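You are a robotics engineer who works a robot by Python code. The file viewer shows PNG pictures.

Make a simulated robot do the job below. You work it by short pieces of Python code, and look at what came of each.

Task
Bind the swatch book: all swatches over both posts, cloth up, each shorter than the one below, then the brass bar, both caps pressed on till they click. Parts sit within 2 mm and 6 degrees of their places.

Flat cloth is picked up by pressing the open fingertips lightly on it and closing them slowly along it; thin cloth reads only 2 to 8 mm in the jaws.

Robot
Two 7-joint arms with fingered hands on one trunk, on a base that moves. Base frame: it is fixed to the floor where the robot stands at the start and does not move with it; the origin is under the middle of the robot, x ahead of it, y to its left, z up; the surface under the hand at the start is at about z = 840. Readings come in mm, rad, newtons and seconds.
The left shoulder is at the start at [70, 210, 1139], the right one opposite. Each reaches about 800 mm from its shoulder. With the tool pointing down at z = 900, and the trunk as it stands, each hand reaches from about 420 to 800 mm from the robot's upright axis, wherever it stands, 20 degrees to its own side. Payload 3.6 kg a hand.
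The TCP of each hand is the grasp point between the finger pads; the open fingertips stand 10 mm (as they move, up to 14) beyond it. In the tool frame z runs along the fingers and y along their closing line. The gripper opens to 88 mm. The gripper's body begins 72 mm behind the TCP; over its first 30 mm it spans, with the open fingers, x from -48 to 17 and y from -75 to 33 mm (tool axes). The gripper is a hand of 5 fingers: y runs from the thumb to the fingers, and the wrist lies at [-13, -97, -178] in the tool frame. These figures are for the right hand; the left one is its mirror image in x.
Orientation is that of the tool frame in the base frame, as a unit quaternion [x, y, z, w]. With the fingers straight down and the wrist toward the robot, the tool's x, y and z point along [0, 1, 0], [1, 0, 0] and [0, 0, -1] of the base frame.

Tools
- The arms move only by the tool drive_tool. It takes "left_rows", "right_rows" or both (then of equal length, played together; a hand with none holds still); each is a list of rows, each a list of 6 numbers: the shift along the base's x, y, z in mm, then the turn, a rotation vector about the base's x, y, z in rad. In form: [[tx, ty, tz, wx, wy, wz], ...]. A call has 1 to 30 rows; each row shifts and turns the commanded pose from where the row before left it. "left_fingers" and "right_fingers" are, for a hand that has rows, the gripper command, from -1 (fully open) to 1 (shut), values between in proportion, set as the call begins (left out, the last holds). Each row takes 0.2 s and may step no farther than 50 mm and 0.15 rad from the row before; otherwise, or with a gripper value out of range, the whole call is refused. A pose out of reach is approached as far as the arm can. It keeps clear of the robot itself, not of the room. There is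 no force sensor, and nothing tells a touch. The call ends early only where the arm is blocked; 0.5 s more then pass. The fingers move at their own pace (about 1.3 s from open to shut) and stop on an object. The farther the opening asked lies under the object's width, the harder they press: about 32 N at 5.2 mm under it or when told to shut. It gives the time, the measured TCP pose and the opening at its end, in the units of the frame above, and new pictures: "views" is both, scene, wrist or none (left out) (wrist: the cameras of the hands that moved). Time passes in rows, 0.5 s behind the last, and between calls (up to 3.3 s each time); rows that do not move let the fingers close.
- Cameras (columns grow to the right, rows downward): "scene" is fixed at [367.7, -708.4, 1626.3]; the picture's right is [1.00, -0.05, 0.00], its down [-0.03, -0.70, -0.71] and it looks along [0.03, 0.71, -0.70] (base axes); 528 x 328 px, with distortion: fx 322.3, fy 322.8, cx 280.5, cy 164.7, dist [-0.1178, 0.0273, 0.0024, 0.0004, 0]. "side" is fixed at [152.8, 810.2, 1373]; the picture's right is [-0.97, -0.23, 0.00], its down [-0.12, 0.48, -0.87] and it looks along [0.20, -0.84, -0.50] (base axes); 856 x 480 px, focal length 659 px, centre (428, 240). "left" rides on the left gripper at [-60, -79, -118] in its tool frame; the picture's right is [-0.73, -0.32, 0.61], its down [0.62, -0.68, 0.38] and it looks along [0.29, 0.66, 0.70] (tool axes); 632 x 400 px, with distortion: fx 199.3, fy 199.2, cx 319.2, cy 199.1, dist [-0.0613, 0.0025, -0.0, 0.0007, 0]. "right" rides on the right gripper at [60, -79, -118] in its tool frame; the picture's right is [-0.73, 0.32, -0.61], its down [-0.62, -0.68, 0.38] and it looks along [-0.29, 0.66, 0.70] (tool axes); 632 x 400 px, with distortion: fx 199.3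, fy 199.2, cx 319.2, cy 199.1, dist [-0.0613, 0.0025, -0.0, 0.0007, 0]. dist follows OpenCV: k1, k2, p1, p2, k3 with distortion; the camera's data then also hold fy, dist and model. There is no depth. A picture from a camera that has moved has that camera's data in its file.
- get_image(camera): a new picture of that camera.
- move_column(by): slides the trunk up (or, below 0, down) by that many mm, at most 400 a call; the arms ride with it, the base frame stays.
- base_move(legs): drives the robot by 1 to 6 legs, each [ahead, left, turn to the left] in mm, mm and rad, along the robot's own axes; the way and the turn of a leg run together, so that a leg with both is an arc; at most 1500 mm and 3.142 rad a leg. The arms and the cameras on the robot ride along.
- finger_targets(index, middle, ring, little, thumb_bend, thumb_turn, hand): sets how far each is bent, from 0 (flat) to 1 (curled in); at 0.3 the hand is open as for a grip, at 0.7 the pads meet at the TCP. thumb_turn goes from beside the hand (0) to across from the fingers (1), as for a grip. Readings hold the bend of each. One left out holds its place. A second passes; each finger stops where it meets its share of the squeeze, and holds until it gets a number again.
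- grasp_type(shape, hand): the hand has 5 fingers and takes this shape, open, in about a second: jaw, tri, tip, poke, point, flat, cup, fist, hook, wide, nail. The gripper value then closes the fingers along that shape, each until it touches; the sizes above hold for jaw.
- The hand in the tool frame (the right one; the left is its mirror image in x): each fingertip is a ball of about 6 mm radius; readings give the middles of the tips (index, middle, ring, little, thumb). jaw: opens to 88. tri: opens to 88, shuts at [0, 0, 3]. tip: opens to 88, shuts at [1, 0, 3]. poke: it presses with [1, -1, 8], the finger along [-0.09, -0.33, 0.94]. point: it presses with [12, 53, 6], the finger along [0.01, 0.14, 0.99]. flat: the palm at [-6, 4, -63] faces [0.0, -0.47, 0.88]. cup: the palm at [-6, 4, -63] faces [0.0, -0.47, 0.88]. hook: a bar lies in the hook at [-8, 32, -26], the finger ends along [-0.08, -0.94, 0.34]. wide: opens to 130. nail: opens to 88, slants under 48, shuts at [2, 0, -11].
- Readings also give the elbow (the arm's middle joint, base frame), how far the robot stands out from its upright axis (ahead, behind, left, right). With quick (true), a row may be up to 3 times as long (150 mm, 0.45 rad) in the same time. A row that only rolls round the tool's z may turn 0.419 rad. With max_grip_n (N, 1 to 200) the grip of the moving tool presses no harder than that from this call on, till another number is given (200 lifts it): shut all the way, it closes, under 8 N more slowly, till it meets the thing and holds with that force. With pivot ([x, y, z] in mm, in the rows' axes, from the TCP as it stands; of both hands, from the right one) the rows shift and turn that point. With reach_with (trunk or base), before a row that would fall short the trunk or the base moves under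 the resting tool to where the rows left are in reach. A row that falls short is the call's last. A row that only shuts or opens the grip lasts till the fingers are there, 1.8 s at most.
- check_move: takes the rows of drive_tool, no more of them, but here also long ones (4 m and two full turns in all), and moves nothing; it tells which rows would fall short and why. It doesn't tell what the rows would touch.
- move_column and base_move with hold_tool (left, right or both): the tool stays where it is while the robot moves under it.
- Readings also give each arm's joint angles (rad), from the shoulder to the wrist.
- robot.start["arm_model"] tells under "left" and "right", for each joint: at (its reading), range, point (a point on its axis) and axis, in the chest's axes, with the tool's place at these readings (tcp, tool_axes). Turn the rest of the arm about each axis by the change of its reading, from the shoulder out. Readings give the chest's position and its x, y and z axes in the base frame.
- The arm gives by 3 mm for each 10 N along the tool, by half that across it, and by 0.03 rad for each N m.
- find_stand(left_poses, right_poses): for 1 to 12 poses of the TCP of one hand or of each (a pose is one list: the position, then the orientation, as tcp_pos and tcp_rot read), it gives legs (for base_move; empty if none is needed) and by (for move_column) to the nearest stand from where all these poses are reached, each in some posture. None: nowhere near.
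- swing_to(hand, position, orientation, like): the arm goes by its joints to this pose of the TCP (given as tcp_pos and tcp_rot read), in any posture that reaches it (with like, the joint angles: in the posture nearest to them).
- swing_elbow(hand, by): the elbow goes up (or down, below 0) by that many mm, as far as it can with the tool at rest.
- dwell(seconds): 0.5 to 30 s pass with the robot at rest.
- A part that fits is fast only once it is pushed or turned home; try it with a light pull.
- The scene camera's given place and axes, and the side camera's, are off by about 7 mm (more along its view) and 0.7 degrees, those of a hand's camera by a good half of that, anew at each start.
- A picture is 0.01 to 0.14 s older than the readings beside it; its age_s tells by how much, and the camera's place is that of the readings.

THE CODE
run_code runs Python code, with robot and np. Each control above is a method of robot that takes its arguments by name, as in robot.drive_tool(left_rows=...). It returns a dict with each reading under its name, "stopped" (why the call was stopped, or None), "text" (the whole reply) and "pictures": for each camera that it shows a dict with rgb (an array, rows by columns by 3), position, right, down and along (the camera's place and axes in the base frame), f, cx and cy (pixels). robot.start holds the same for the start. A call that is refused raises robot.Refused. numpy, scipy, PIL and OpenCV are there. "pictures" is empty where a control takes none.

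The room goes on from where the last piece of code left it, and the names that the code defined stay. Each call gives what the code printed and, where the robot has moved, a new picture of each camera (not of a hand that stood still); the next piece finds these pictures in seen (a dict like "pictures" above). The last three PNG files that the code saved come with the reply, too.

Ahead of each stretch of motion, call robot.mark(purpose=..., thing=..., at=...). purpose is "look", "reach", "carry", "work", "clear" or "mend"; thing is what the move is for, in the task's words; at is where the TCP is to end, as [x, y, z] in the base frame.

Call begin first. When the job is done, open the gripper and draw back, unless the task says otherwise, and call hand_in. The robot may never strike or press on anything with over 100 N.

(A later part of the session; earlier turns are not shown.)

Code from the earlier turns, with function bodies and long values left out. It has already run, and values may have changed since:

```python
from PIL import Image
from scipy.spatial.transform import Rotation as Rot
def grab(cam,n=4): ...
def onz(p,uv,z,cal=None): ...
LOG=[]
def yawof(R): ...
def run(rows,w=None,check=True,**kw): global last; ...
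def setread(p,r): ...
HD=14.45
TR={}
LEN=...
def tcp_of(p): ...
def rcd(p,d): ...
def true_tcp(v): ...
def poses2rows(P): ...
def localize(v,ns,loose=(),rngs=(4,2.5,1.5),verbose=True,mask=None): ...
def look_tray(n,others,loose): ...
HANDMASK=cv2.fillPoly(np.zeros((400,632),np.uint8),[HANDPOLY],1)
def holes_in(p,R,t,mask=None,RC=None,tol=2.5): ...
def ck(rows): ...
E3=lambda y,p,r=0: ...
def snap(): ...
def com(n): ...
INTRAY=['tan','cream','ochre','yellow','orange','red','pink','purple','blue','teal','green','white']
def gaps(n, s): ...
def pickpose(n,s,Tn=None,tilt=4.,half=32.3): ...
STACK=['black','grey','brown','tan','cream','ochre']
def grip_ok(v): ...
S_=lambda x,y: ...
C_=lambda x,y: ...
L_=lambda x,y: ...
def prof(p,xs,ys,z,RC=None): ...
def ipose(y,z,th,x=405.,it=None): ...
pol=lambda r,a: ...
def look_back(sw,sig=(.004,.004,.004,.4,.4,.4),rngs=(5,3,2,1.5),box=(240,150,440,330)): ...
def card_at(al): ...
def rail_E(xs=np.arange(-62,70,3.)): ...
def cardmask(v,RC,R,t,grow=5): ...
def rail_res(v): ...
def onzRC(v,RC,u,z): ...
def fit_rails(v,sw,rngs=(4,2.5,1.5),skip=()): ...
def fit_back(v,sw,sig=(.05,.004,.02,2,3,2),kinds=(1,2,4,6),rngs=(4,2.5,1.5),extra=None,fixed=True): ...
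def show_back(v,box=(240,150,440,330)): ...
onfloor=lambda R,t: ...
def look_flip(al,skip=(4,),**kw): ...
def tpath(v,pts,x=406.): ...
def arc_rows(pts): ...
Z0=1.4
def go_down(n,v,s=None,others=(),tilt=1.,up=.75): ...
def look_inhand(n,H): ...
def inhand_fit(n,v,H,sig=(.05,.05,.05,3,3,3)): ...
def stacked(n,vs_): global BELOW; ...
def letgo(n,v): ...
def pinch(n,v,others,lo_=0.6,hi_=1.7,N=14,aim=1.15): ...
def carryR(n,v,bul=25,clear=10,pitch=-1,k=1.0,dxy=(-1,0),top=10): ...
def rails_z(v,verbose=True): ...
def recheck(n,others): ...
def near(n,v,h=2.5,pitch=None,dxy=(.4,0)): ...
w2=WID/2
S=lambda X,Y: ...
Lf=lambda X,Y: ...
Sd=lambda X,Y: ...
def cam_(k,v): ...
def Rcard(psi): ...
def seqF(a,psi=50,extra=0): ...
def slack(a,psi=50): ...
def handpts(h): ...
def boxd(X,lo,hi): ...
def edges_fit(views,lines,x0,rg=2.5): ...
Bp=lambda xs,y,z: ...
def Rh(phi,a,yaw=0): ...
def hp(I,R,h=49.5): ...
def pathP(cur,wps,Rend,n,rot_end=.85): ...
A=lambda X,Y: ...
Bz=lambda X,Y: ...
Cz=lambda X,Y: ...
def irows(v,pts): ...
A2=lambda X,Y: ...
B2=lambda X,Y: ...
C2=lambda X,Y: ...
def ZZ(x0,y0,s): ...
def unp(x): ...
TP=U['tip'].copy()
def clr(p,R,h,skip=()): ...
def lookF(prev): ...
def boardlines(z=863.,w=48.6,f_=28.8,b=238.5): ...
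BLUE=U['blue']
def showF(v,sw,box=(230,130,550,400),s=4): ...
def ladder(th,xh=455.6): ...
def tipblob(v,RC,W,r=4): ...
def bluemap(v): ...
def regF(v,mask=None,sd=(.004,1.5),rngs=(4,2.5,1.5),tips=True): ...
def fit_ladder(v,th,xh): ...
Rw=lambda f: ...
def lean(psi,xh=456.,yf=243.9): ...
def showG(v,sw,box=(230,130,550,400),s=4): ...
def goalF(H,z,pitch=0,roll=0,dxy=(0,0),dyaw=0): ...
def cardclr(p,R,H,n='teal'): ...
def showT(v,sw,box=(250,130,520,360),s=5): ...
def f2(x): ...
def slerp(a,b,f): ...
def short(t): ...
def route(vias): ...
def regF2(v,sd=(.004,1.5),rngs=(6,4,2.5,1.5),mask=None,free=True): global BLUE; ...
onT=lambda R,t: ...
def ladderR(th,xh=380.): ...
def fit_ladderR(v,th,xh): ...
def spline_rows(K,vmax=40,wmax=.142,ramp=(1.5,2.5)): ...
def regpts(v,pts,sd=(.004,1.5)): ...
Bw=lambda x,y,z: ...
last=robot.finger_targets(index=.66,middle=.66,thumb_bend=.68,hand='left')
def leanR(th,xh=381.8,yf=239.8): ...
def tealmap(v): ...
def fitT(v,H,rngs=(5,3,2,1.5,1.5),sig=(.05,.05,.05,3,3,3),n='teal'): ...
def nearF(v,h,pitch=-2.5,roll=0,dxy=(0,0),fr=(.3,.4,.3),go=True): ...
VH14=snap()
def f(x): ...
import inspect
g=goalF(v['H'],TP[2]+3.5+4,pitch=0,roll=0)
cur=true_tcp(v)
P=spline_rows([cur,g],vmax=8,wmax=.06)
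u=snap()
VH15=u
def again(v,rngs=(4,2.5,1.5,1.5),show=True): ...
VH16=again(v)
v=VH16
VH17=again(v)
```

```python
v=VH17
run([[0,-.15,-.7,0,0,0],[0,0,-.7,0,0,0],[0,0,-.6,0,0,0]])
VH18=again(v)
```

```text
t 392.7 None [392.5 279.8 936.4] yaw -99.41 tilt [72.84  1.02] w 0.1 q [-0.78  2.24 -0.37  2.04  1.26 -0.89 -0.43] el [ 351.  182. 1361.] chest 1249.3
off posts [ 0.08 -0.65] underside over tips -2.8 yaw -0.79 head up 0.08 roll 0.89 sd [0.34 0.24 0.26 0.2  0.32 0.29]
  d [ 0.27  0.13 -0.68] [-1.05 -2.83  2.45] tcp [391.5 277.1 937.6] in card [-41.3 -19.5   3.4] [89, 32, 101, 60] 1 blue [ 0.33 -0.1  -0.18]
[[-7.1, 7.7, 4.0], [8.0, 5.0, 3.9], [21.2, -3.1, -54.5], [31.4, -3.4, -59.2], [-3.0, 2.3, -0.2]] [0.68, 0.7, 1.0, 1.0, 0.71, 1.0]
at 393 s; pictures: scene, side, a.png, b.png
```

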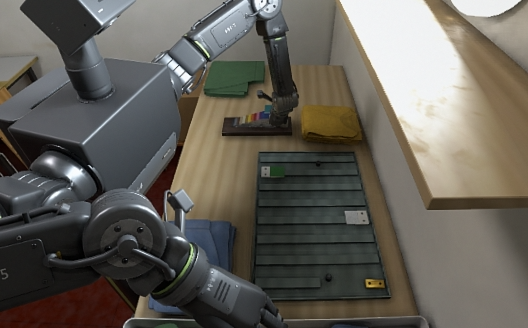

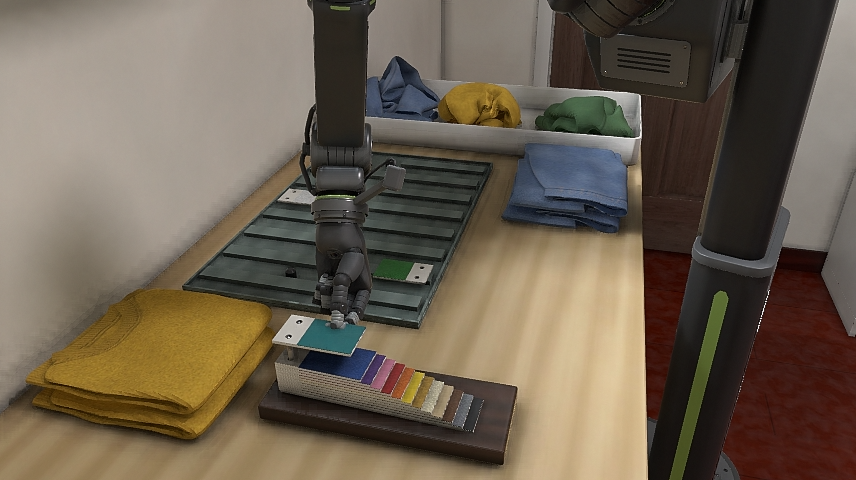

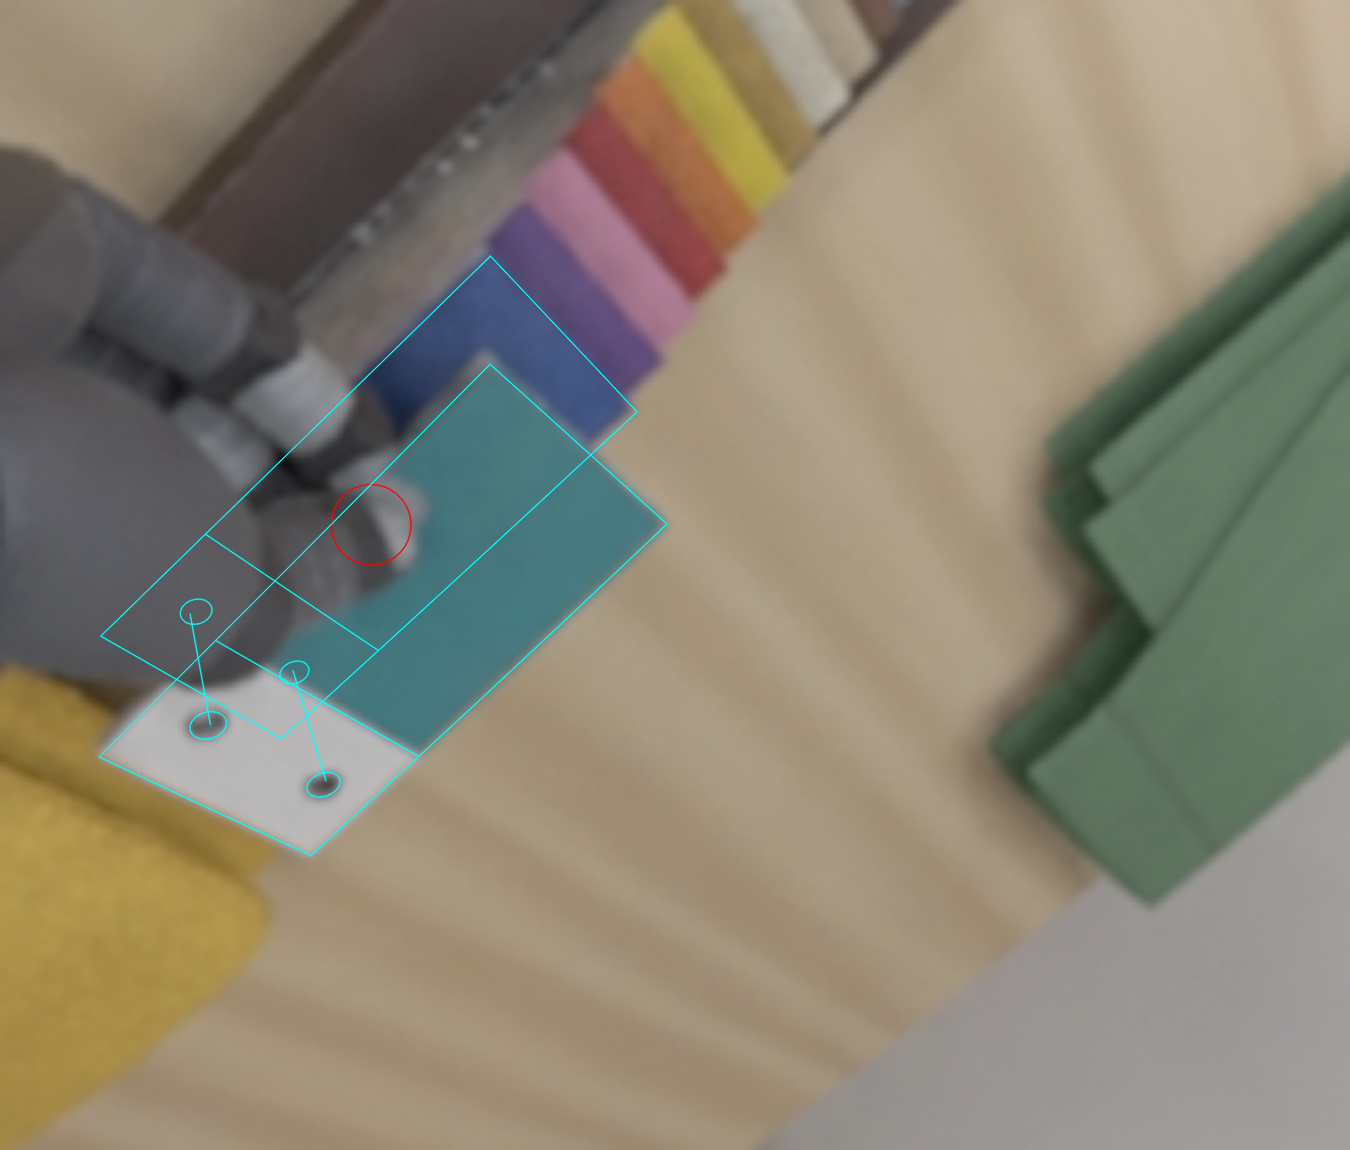

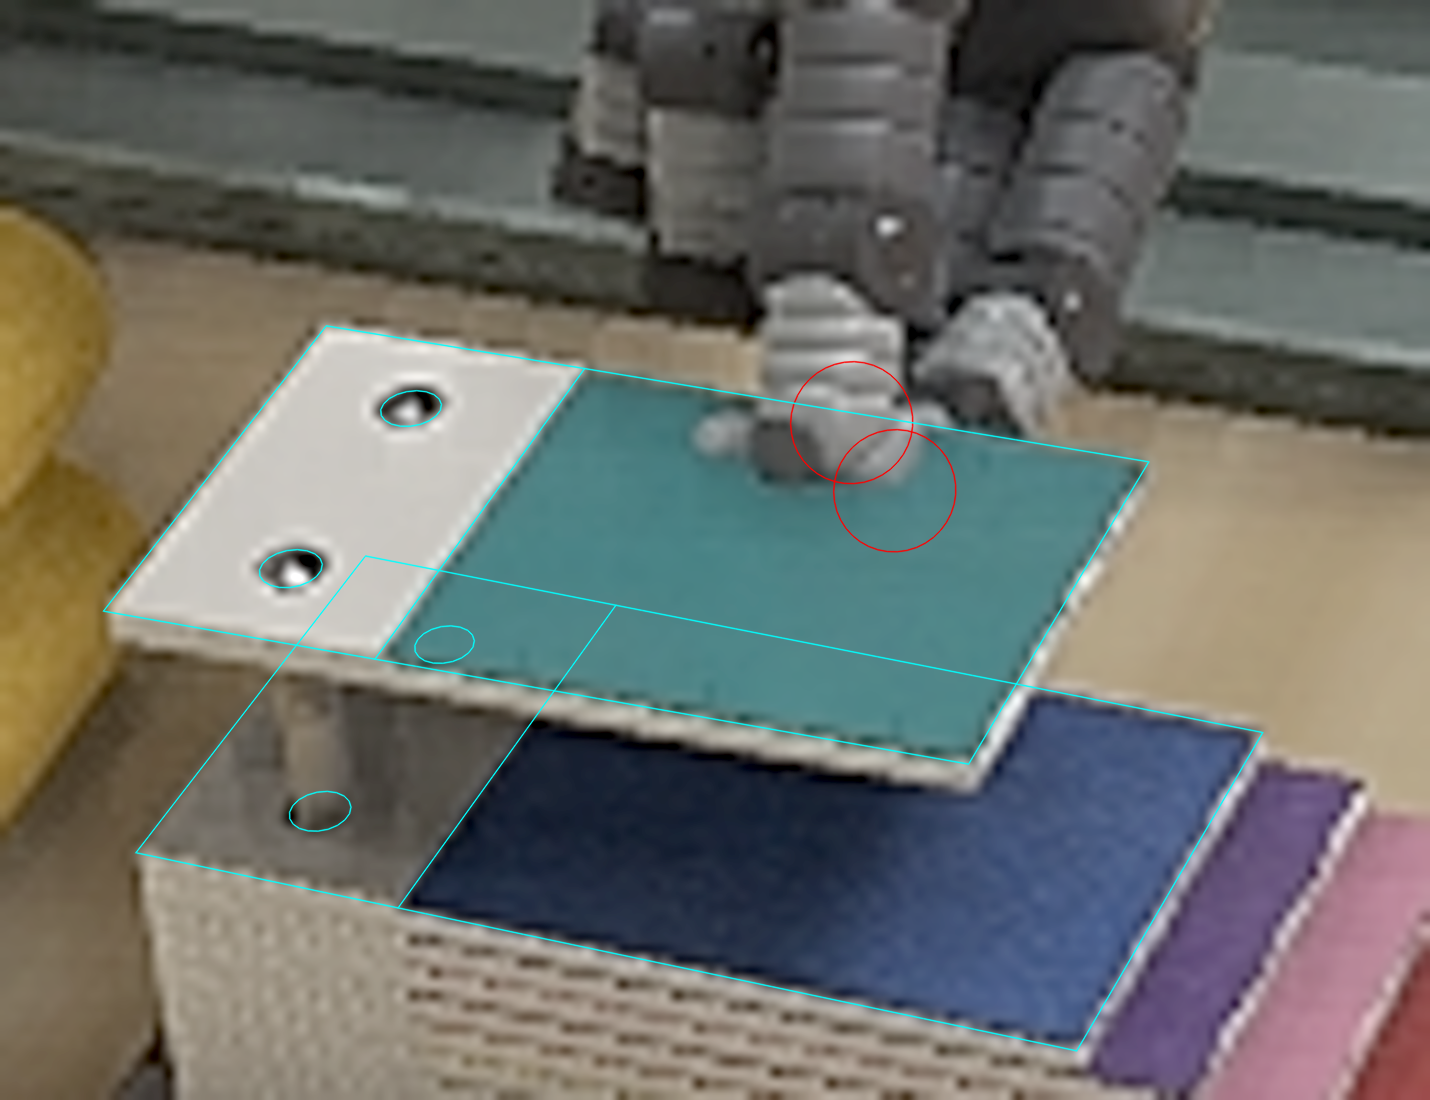

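```python
v=VH18
run([[0,.25,-1.5,0,0,0],[-.1,.15,-2.5,0,0,0],[-.1,0,-2.5,0,0,0],[0,0,-1.5,0,0,0]])
VH19=again(v)
```

```text
t 394.0 None [391.7 281.  928.6] yaw -99.41 tilt [72.84  1.02] w 0.1 q [-0.82  2.22 -0.34  2.02  1.24 -0.89 -0.42] el [ 354.  187. 1350.] chest 1249.3
off posts [ 0.56 -0.37] underside over tips -12.4 yaw -2.40 head up -1.41 roll -0.87 sd [0.34 0.24 0.28 0.21 0.32 0.3 ]
  d [ 0.29  0.19 -0.64] [-0.23 -2.17  2.34] tcp [391.  278.  929.5] in card [-41.8 -20.3   3.2] [88, 32, 101, 53] 0 blue [ 0.31 -0.12 -0.24]
[[-7.2, 6.3, 2.5], [8.0, 5.0, 3.9], [21.2, -3.1, -54.5], [31.4, -3.4, -59.2], [-1.8, -0.3, 1.1]] [0.69, 0.7, 1.0, 1.0, 0.7, 1.0]
at 394 s; pictures: scene, left, side, a.png, b.png
```

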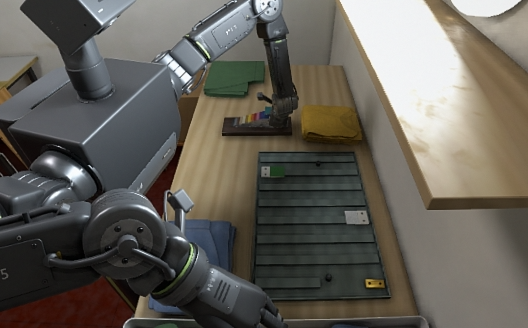

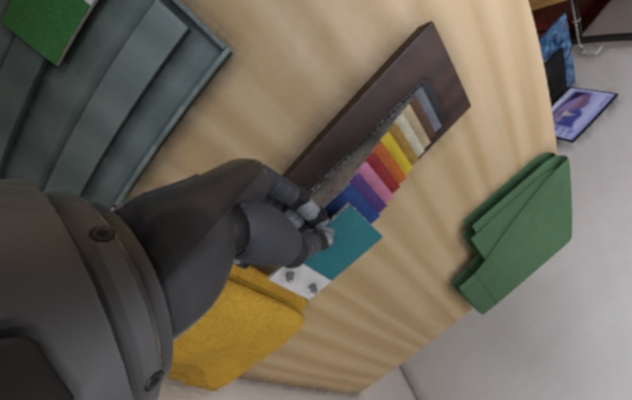

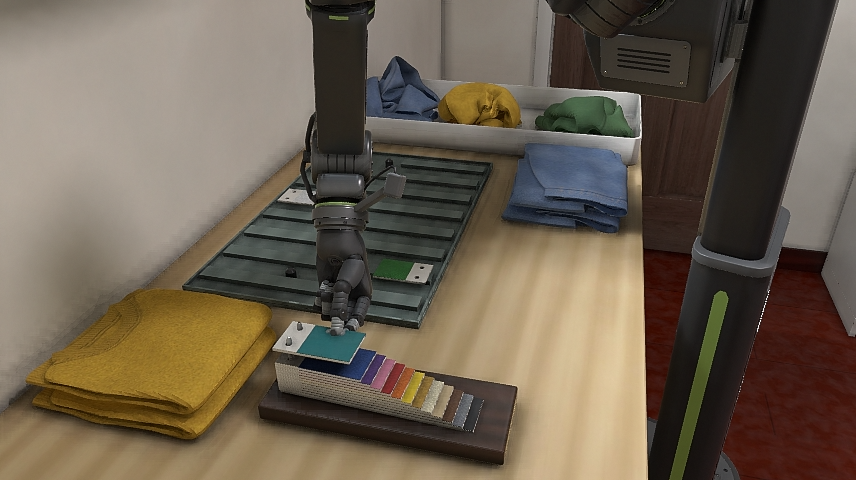

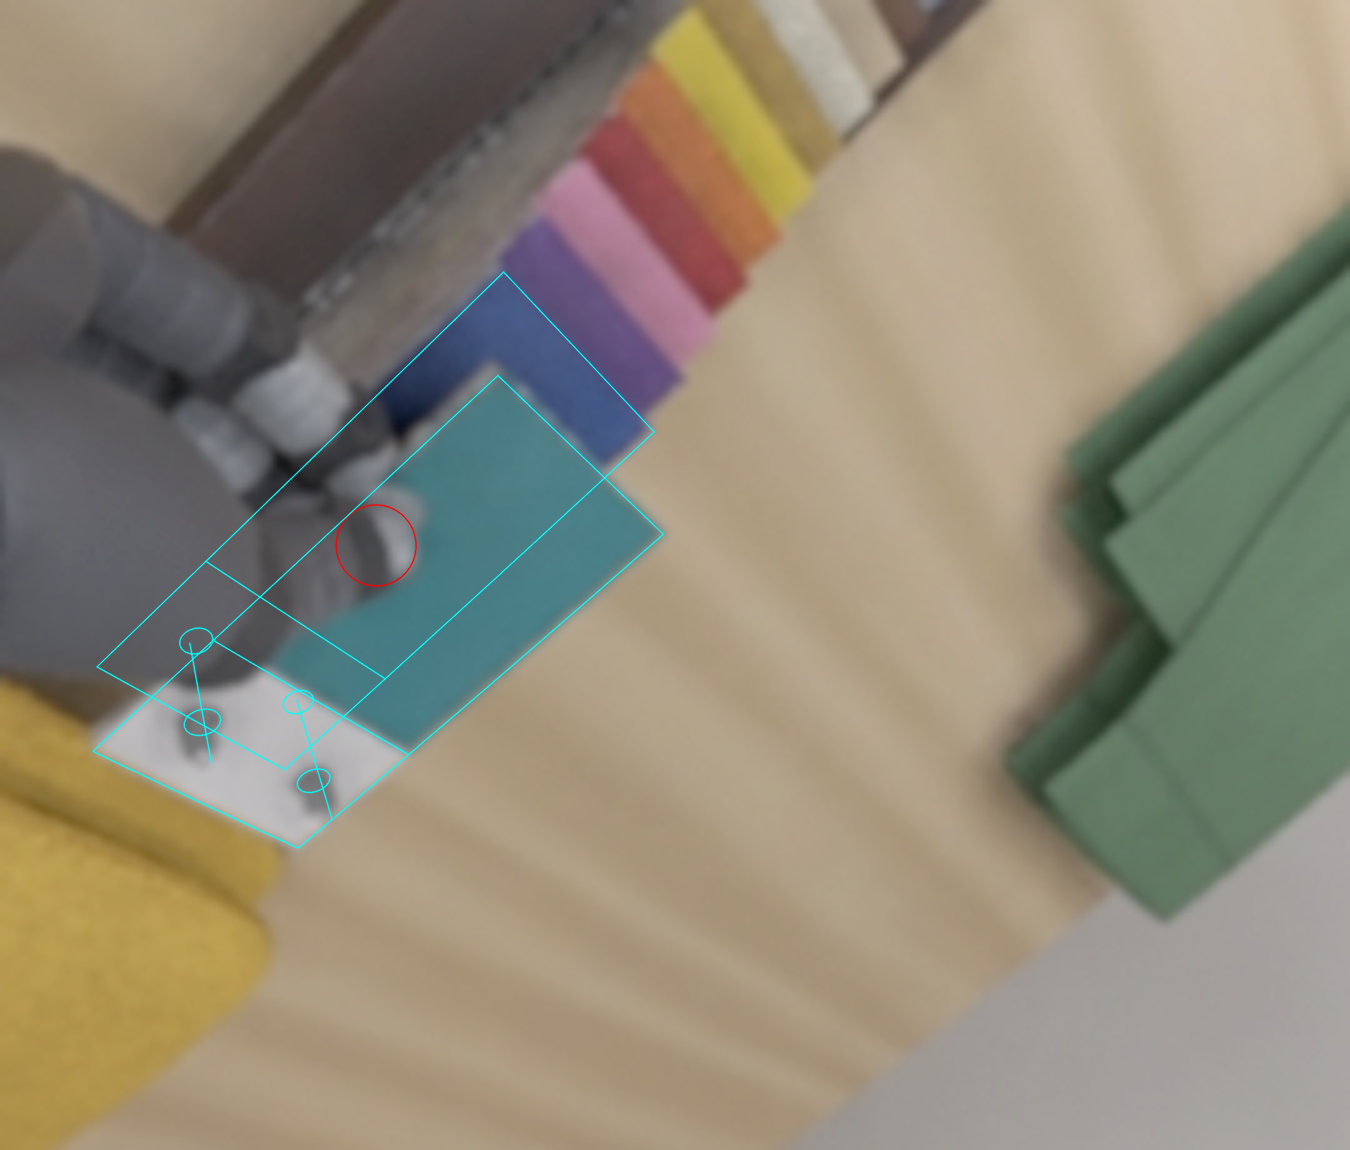

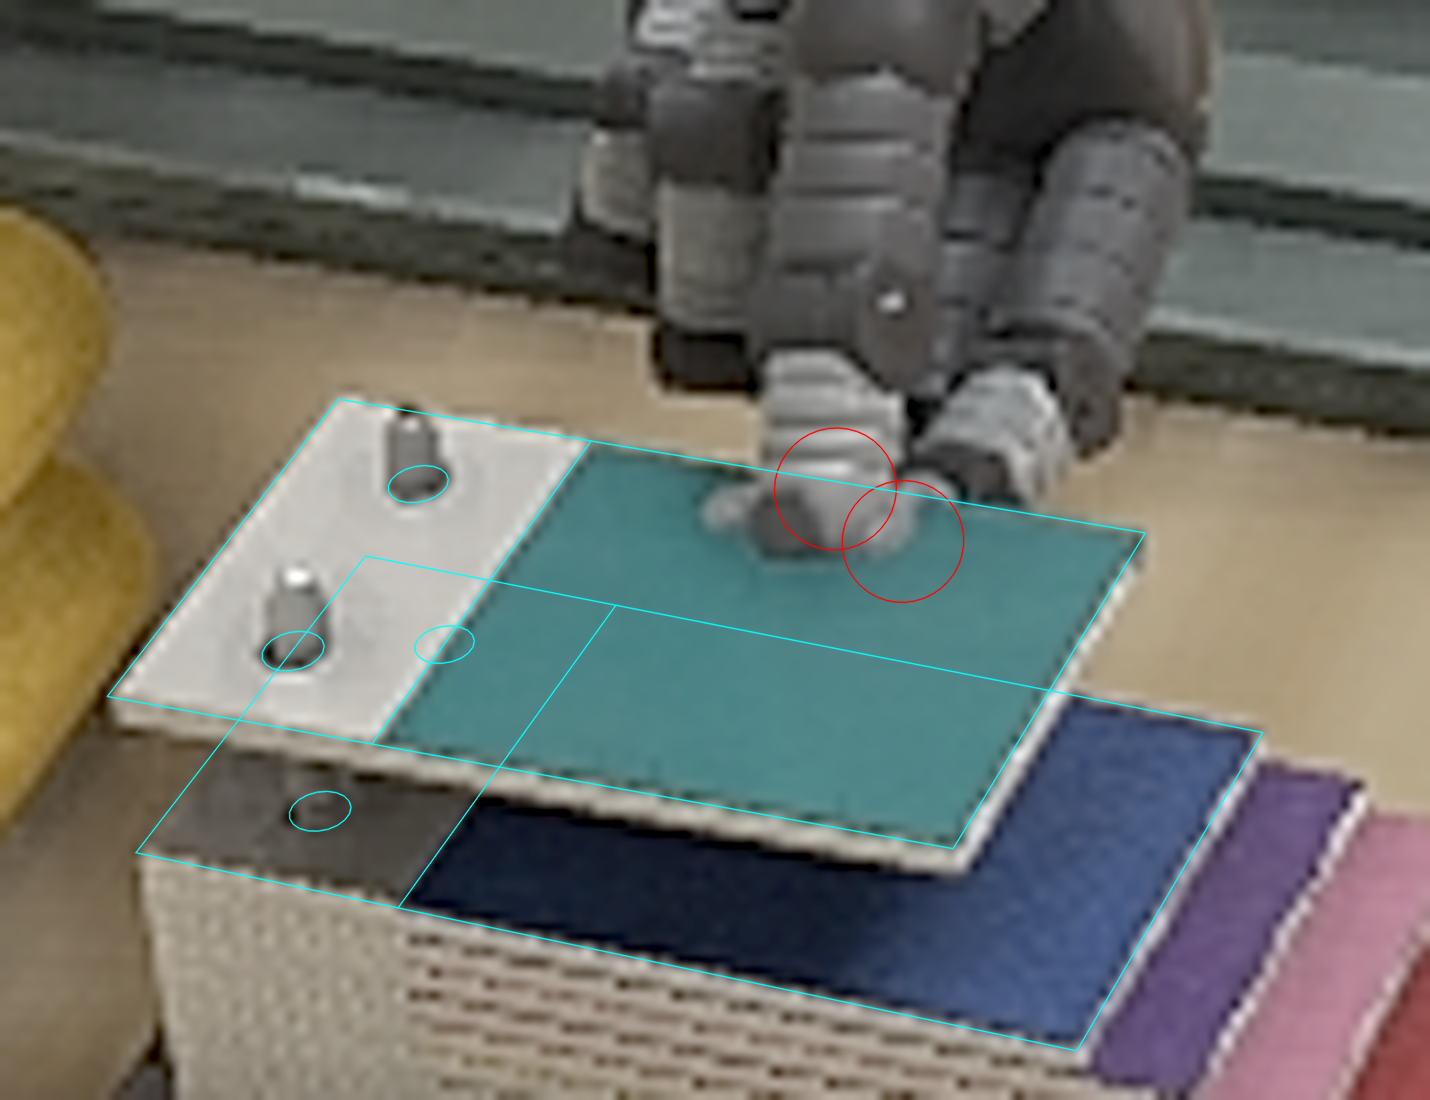

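```python
rows=[[0,0,0,0,0,0],[0,0,0,0,0,0],[0,-4,0,0,0,0],[0,-7,0,0,0,0],[0,-9,2,0,0,0],[0,-8,6,0,0,0],[0,-4,6,0,0,0]]
print(short(ck(rows)))
robot.mark(purpose='clear',thing='teal swatch',at=[391.,246.,943.])
run(rows,w=10); print(last['left_fingertips'],last['left_bend'])
VH20=lookF(VH19)
Image.fromarray(VH20['vs']['rgb'][270:420,240:440]).resize((1400,1050),Image.BICUBIC).save('a.png')
```

```text
OK
t 396.7 None [391.2 248.3 941.7] yaw -99.55 tilt [72.83  0.93] w 11.4 q [-0.8   2.26 -0.29  2.1   1.28 -0.96 -0.38] el [ 358.  177. 1362.] chest 1249.3
[[-7.0, 10.8, 3.9], [8.5, 10.5, 2.5], [20.7, -6.1, -46.7], [29.8, -6.8, -52.2], [-0.2, -11.5, 2.7]] [0.65, 0.66, 0.95, 0.96, 0.65, 1.0]
[391.71 249.85 941.15] [-0.37 -1.86  1.94] tips [[382.5, 249.0, 933.0], [393.2, 253.9, 953.2]]
at 397 s; pictures: scene, left, side, a.png
```

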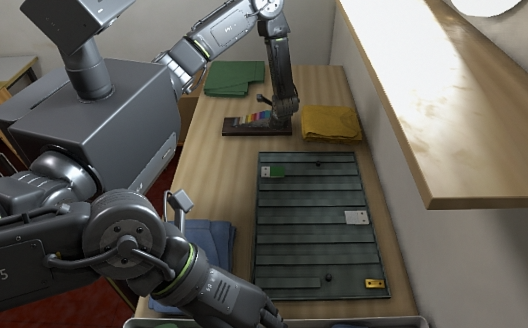

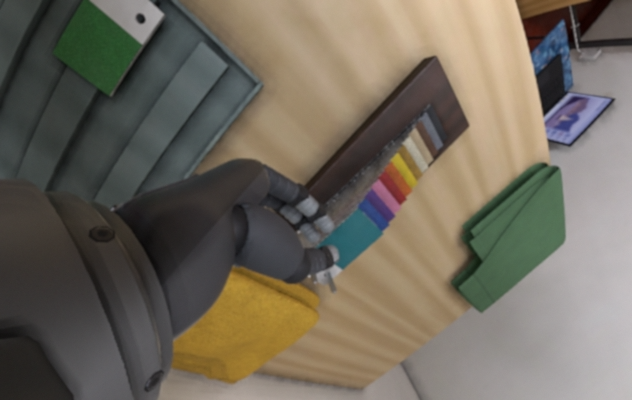

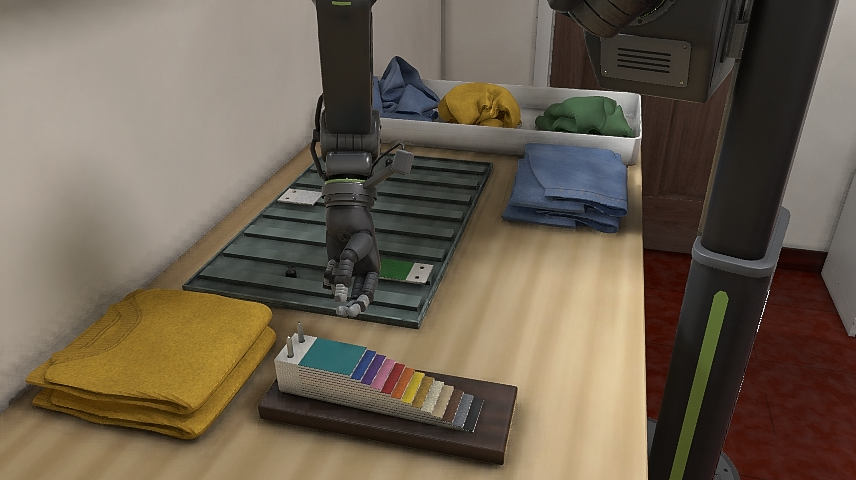

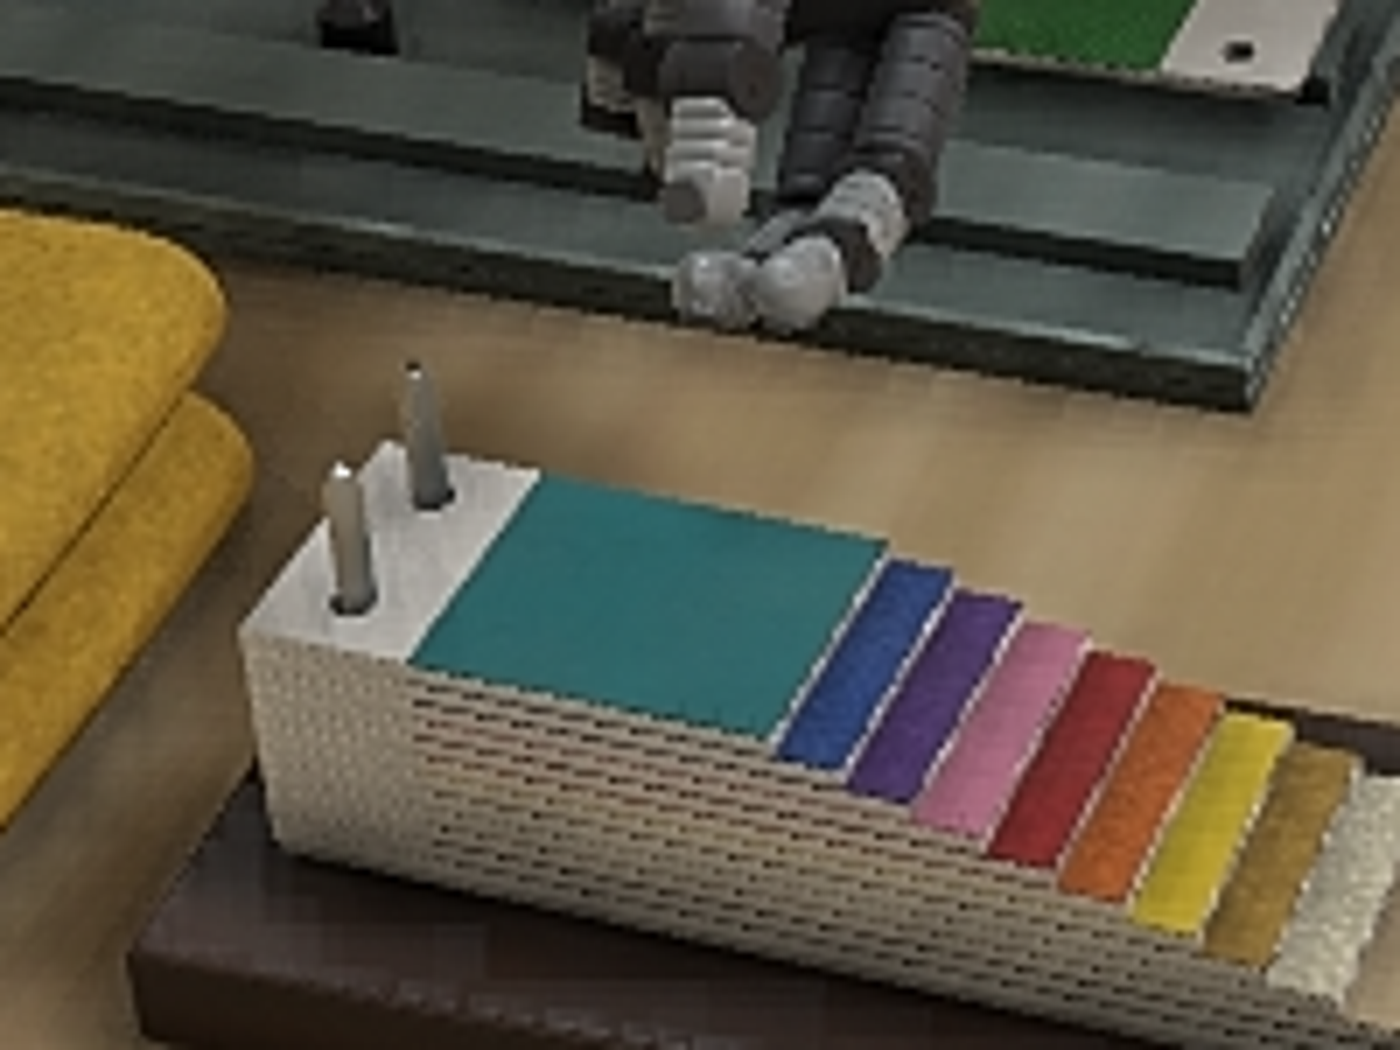

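```python
print(INTRAY,STACK,LEN,HD,w2)
for k in TR: print(k,np.degrees(np.arctan2(TR[k][0][1,0],TR[k][0][0,0])).round(2),TR[k][1].round(2))
print(BLUE)
```

```text
['green', 'white'] ['black', 'grey', 'brown', 'tan', 'cream', 'ochre', 'yellow', 'orange', 'red', 'pink', 'purple', 'blue'] {'black': 219.6, 'grey': 209.3, 'brown': 198.5, 'tan': 187.2, 'cream': 176.6, 'ochre': 165.5, 'yellow': 154.6, 'orange': 143.4, 'red': 132.2, 'pink': 121.3, 'purple': 110.5, 'blue': 99.4, 'teal': 88.8, 'green': 77.7, 'white': 67.4} 14.45 24.2
black -1.23 [433.68 294.75 866.8 ]
grey -1.23 [433.68 294.75 870.  ]
brown -1.23 [433.68 294.75 873.2 ]
tan -1.23 [433.68 294.75 876.4 ]
cream -1.23 [433.68 294.75 879.6 ]
ochre -1.1 [433.83 294.7  882.8 ]
yellow -0.19 [433.83 294.69 886.  ]
orange -0.7 [433.83 294.62 889.2 ]
red -0.28 [433.83 294.62 892.4 ]
pink 0.72 [433.83 294.63 895.6 ]
purple -0.49 [434.05 294.58 898.8 ]
blue -0.87 [434.05 294.6  902.  ]
teal -1.96 [ 638.52 -284.66  858.72]
green 178.34 [358.54  42.2  858.72]
white -1.66 [ 644.48 -155.3   858.72]
(array([[ 1.  ,  0.07, -0.  ],
       [-0.07,  1.  ,  0.  ],
       [ 0.  , -0.  ,  1.  ]]), array([432.96, 296.54, 905.65]))
at 397 s; pictures: none, as the robot has not moved
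```

```python
TR['teal']=(E3(-3.5,0,0),np.array([433.5,295.2,908.6])); STACK.append('teal'); BELOW='teal'
n='green'; s=com(n)+2; print(com(n),gaps(n,s),Z0)
g=pickpose(n,s,tilt=-1.); hv=(g[0]+[0,0,11],g[1]); cur=true_tcp(VH20); print(g[0],yawof(g[1]),cur[0])
def slerpR(a,b,f): return Rot.from_rotvec(Rot.from_matrix(b@a.T).as_rotvec()*f).as_matrix()@a
K=[cur,(np.array([391,190,932.]),slerpR(cur[1],hv[1],.35)),(np.array([390,90,908.]),slerpR(cur[1],hv[1],.82)),hv]
P=spline_rows(K,vmax=40); rows=poses2rows(P); print(len(rows),short(ck(rows+[[0,0,-11,0,0,0]])))
for p,R in P: print(p.round(),clr(p,R,32)[:2])
```

```text
24.400000000000002 [30.0, 30.0] 1.4
[384.93  41.44 860.12] -91.66785434249852 [391.34 247.99 943.1 ]
11 OK
[391. 248. 943.] [('index-stack', 24.3), ('index-board', 43.5)]
[391. 238. 941.] [('index-stack', 37.0), ('index-board', 45.8)]
[391. 222. 938.] [('index-board', 54.9), ('thumb-post', 56.4)]
[391. 204. 935.] [('index-table', 60.3), ('thumb-stack', 61.3)]
[391. 186. 931.] [('index-tray', 53.0), ('index-table', 58.8)]
[391. 166. 927.] [('index-tray', 41.1), ('index-table', 57.9)]
[391. 145. 923.] [('index-tray', 36.7), ('index-table', 57.1)]
[390. 123. 918.] [('index-tray', 35.2), ('index-table', 55.6)]
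[390. 100. 911.] [('index-tray', 32.1), ('thumb-tray', 49.5)]
[389.  75. 899.] [('index-tray', 23.9), ('thumb-tray', 32.8)]
[386.  53. 881.] [('index-tray', 8.8), ('thumb-tray', 11.1)]
[385.  41. 871.] [('thumb-tray', -0.4), ('index-tray', 0.6)]
at 397 s; pictures: scene, side
```

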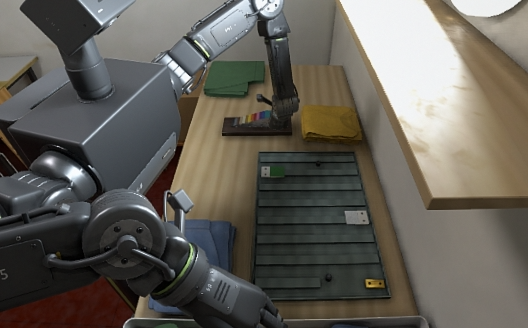

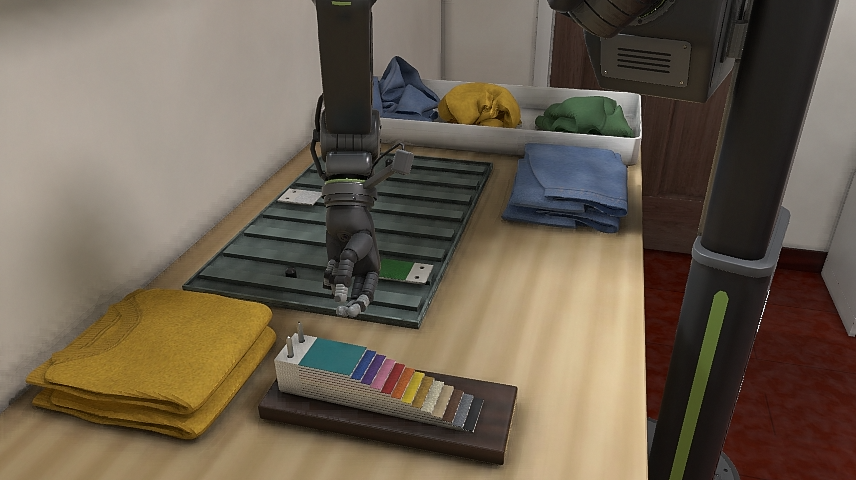

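```python
robot.mark(purpose='reach',thing='green swatch',at=[float(x) for x in g[0]])
last=robot.grasp_type(shape='tip',hand='left'); LOG.append(last)
run(rows,w=52,max_grip_n=14)
VG1=look_tray('green',[],('green',)); rails_z(VG1)
```

```text
t 400.5 None [385.7  41.7 870.6] yaw -90.92 tilt [-1.61 -0.45] w 53.2 q [ 0.03  1.67 -0.87  2.04  2.29 -0.47 -1.6 ] el [ 251.  280. 1261.] chest 1249.0
d [0.01 0.01 0.  ] [-0.61 -0.15  1.82] sd [1.34 1.34 0.43] true tcp [385.27  41.62 871.84] {'green': (67, 2, [0.8, 0.4, -0.3])}
tcp in swatch frame [-25.92   0.14  13.12] tips [[-26.0, 32.0, 10.8], [-33.7, -4.0, 53.1], [-46.3, -7.2, 59.6], [-55.2, -8.3, 65.4], [-24.7, -31.4, 9.4]]
rails 119 height over card top 13.58 vs card fit 13.14 dy -0.86
at 401 s; pictures: scene, left, side, a.png
```

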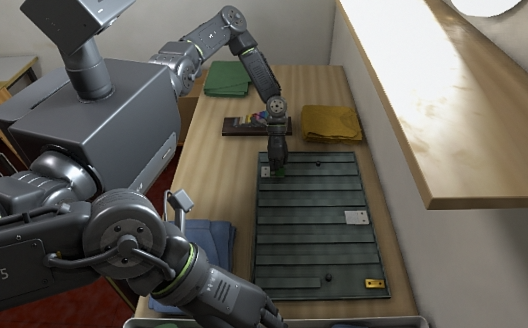

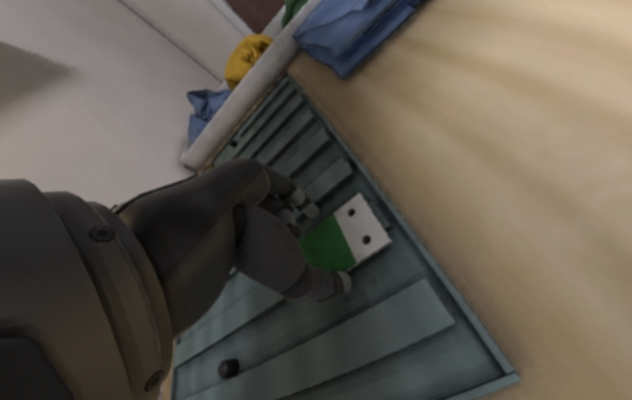

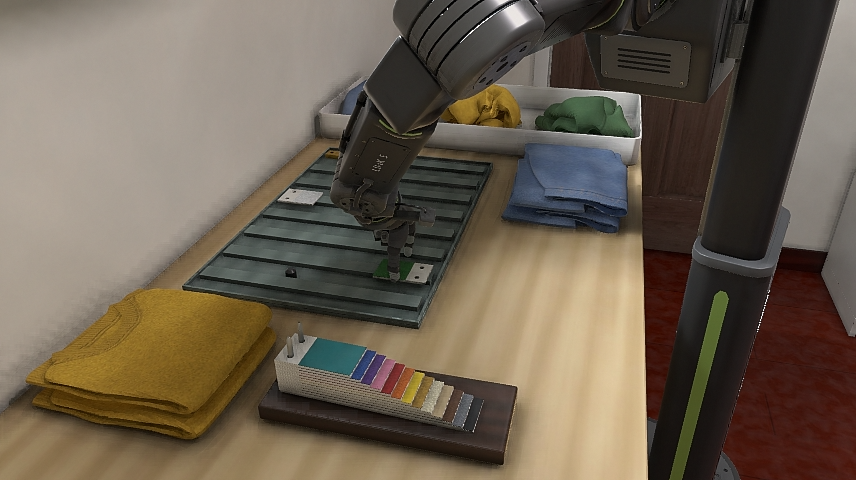

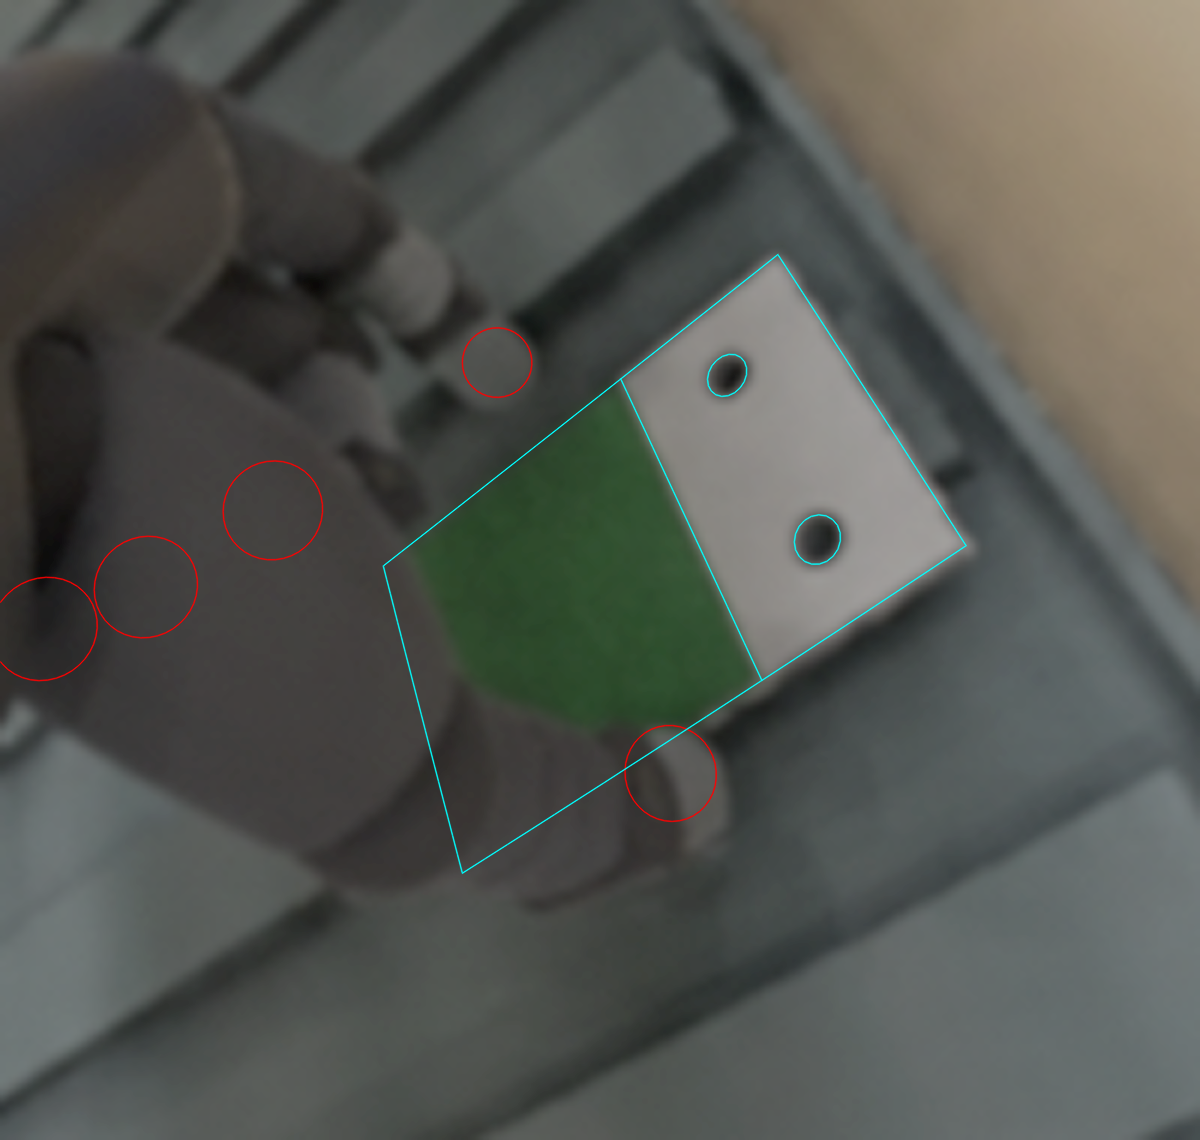

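```python
n='green'
VG2=go_down(n,VG1,s=com(n)+1.1,others=[],tilt=-1,up=.05); inhand_fit(n,VG2,VG2['H'],sig=(.004,.004,.03,3,3,3)); rails_z(VG2)
print(last['left_fingertips'])
```

```text
move [ -0.42   0.15 -11.72]
t 401.7 None [384.5  42.7 859.1] yaw -92.06 tilt [-1.05 -0.9 ] w 53.2 q [ 0.02  1.63 -0.86  2.02  2.23 -0.48 -1.59] el [ 250.  280. 1246.] chest 1249.0
d [ 0.07 -0.01  0.  ] [0.16 0.64 2.58] sd [1.34 1.34 0.42] true tcp [384.09  42.17 859.69] {'green': (64, 2, [-0.5, 0.2, -0.0])}
tcp in swatch frame [-25.2   -0.15   0.97] tips [[-24.7, 31.7, -1.6], [-32.6, -3.9, 41.1], [-45.2, -6.8, 47.8], [-54.0, -7.7, 53.6], [-24.6, -31.7, -2.6]]
green 33 tcp in card [-25.72   0.96  -0.36] nominal tips z [-2.99 -3.14] pitch 1.0 sd [0.21 0.22 0.2  0.22 0.45 0.53]
rails 113 height over card top 0.84 vs card fit 0.99 dy -1.56
[[-0.4, 31.8, 3.1], [8.2, -3.1, -40.0], [20.9, -6.0, -46.5], [29.8, -6.8, -52.2], [-0.8, -31.6, 3.0]]
at 402 s; pictures: scene, left, side, a.png
```

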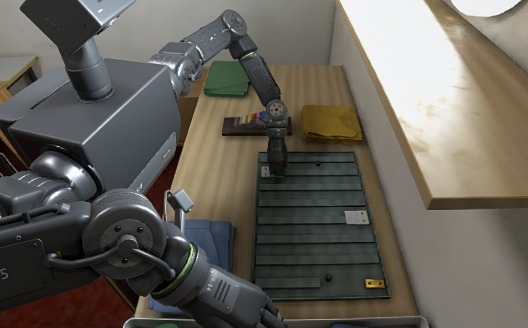

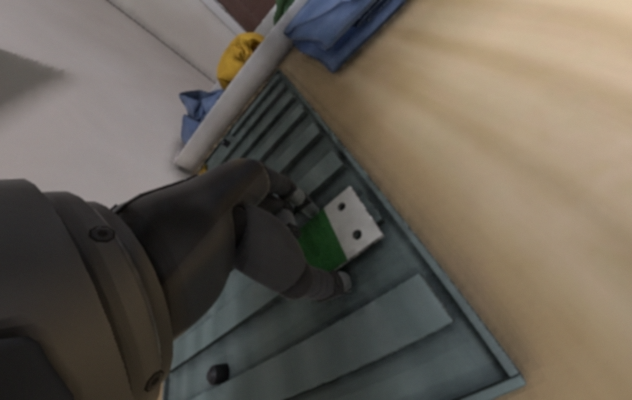

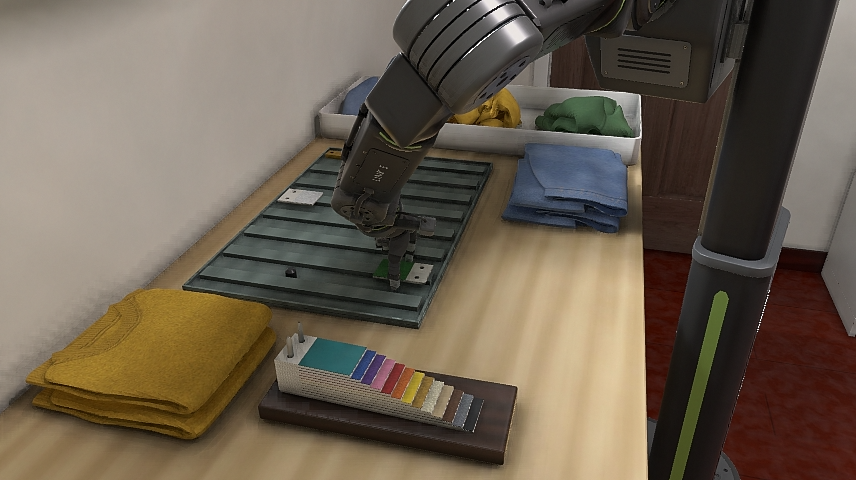

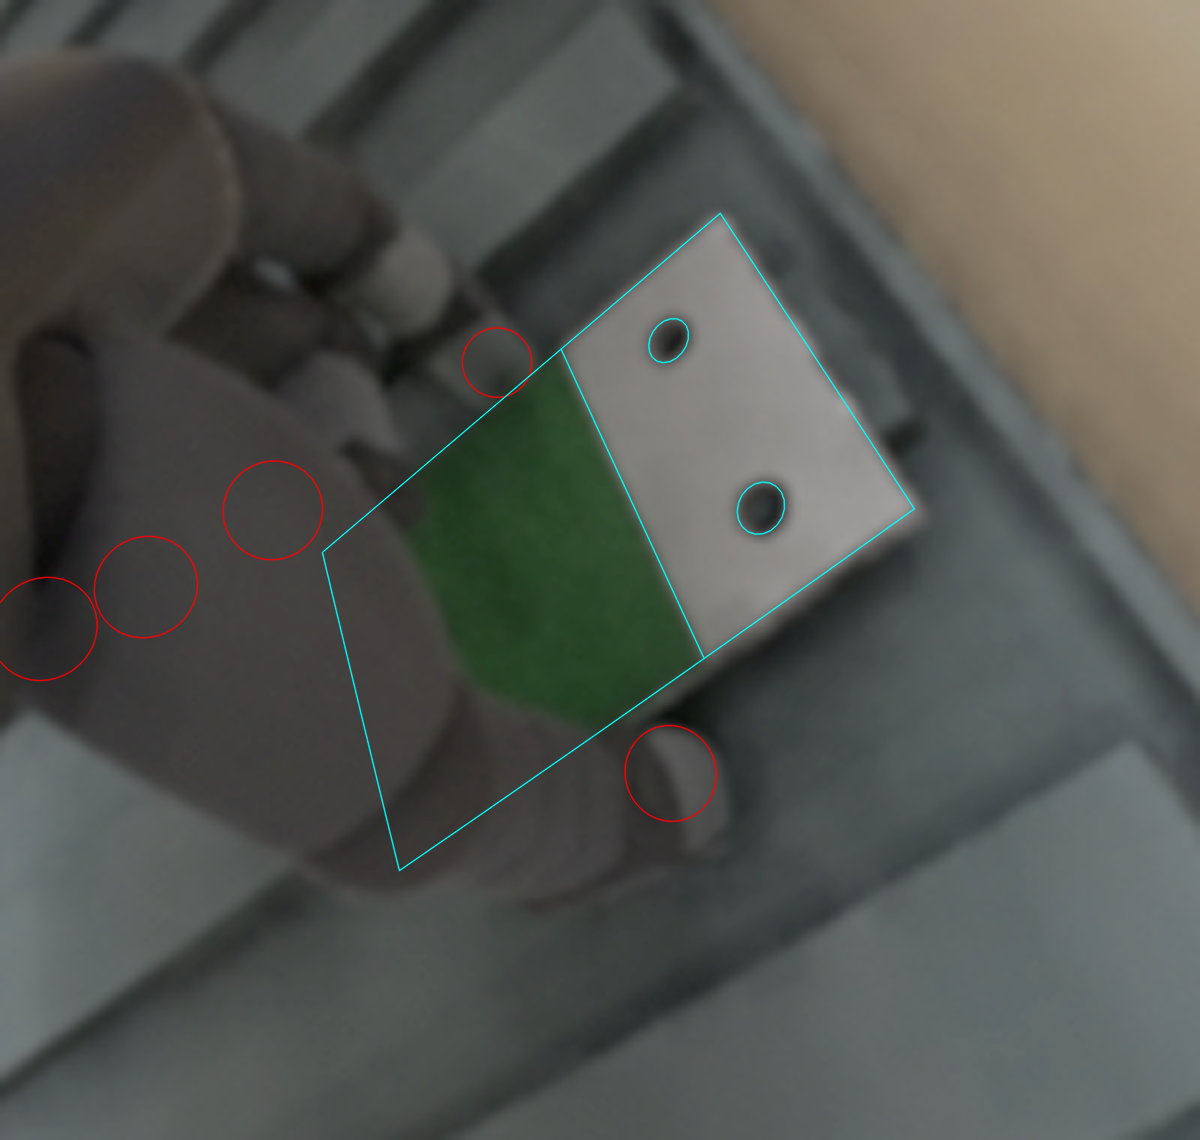

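```python
n='green'
inhand_fit(n,VG1,VG1['H'],sig=(.004,.004,.03,3,3,3))
for i in range(2):
    v=setread(grab('left',8),last); o=localize(v,[n],loose=(n,)); Rs,ts=o[n]; p,R=true_tcp(v); v['H']=(R.T@Rs,R.T@(ts-p)); v['sw']=(Rs,ts); v['o']=o
    inhand_fit(n,v,v['H'],sig=(.004,.004,.03,3,3,3)); rails_z(v)
    RC=rcd(v,v['d']); hs=holes_in(v,Rs,ts,HANDMASK,RC,2); W=[onz(v,u,858.72,RC) if 'RC' in inspect.signature(onz).parameters else None for _,u in hs]; print(hs,W)
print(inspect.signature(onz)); VG2b=v
```

```text
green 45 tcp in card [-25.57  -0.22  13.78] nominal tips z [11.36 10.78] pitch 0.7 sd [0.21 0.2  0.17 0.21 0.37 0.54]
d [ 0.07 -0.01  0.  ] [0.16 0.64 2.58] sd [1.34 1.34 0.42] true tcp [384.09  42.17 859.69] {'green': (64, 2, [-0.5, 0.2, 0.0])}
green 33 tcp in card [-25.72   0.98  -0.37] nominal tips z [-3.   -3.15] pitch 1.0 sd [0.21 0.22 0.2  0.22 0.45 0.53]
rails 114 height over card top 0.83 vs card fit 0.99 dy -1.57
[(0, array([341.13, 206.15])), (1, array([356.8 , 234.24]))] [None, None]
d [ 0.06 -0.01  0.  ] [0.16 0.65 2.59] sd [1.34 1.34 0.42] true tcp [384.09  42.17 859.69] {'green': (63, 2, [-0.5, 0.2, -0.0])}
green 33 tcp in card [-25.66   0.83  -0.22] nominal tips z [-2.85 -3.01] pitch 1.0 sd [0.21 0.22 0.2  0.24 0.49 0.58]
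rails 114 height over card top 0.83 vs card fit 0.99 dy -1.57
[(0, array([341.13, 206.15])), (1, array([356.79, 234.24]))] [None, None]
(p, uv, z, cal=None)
at 402 s; pictures: none, as the robot has not moved
```

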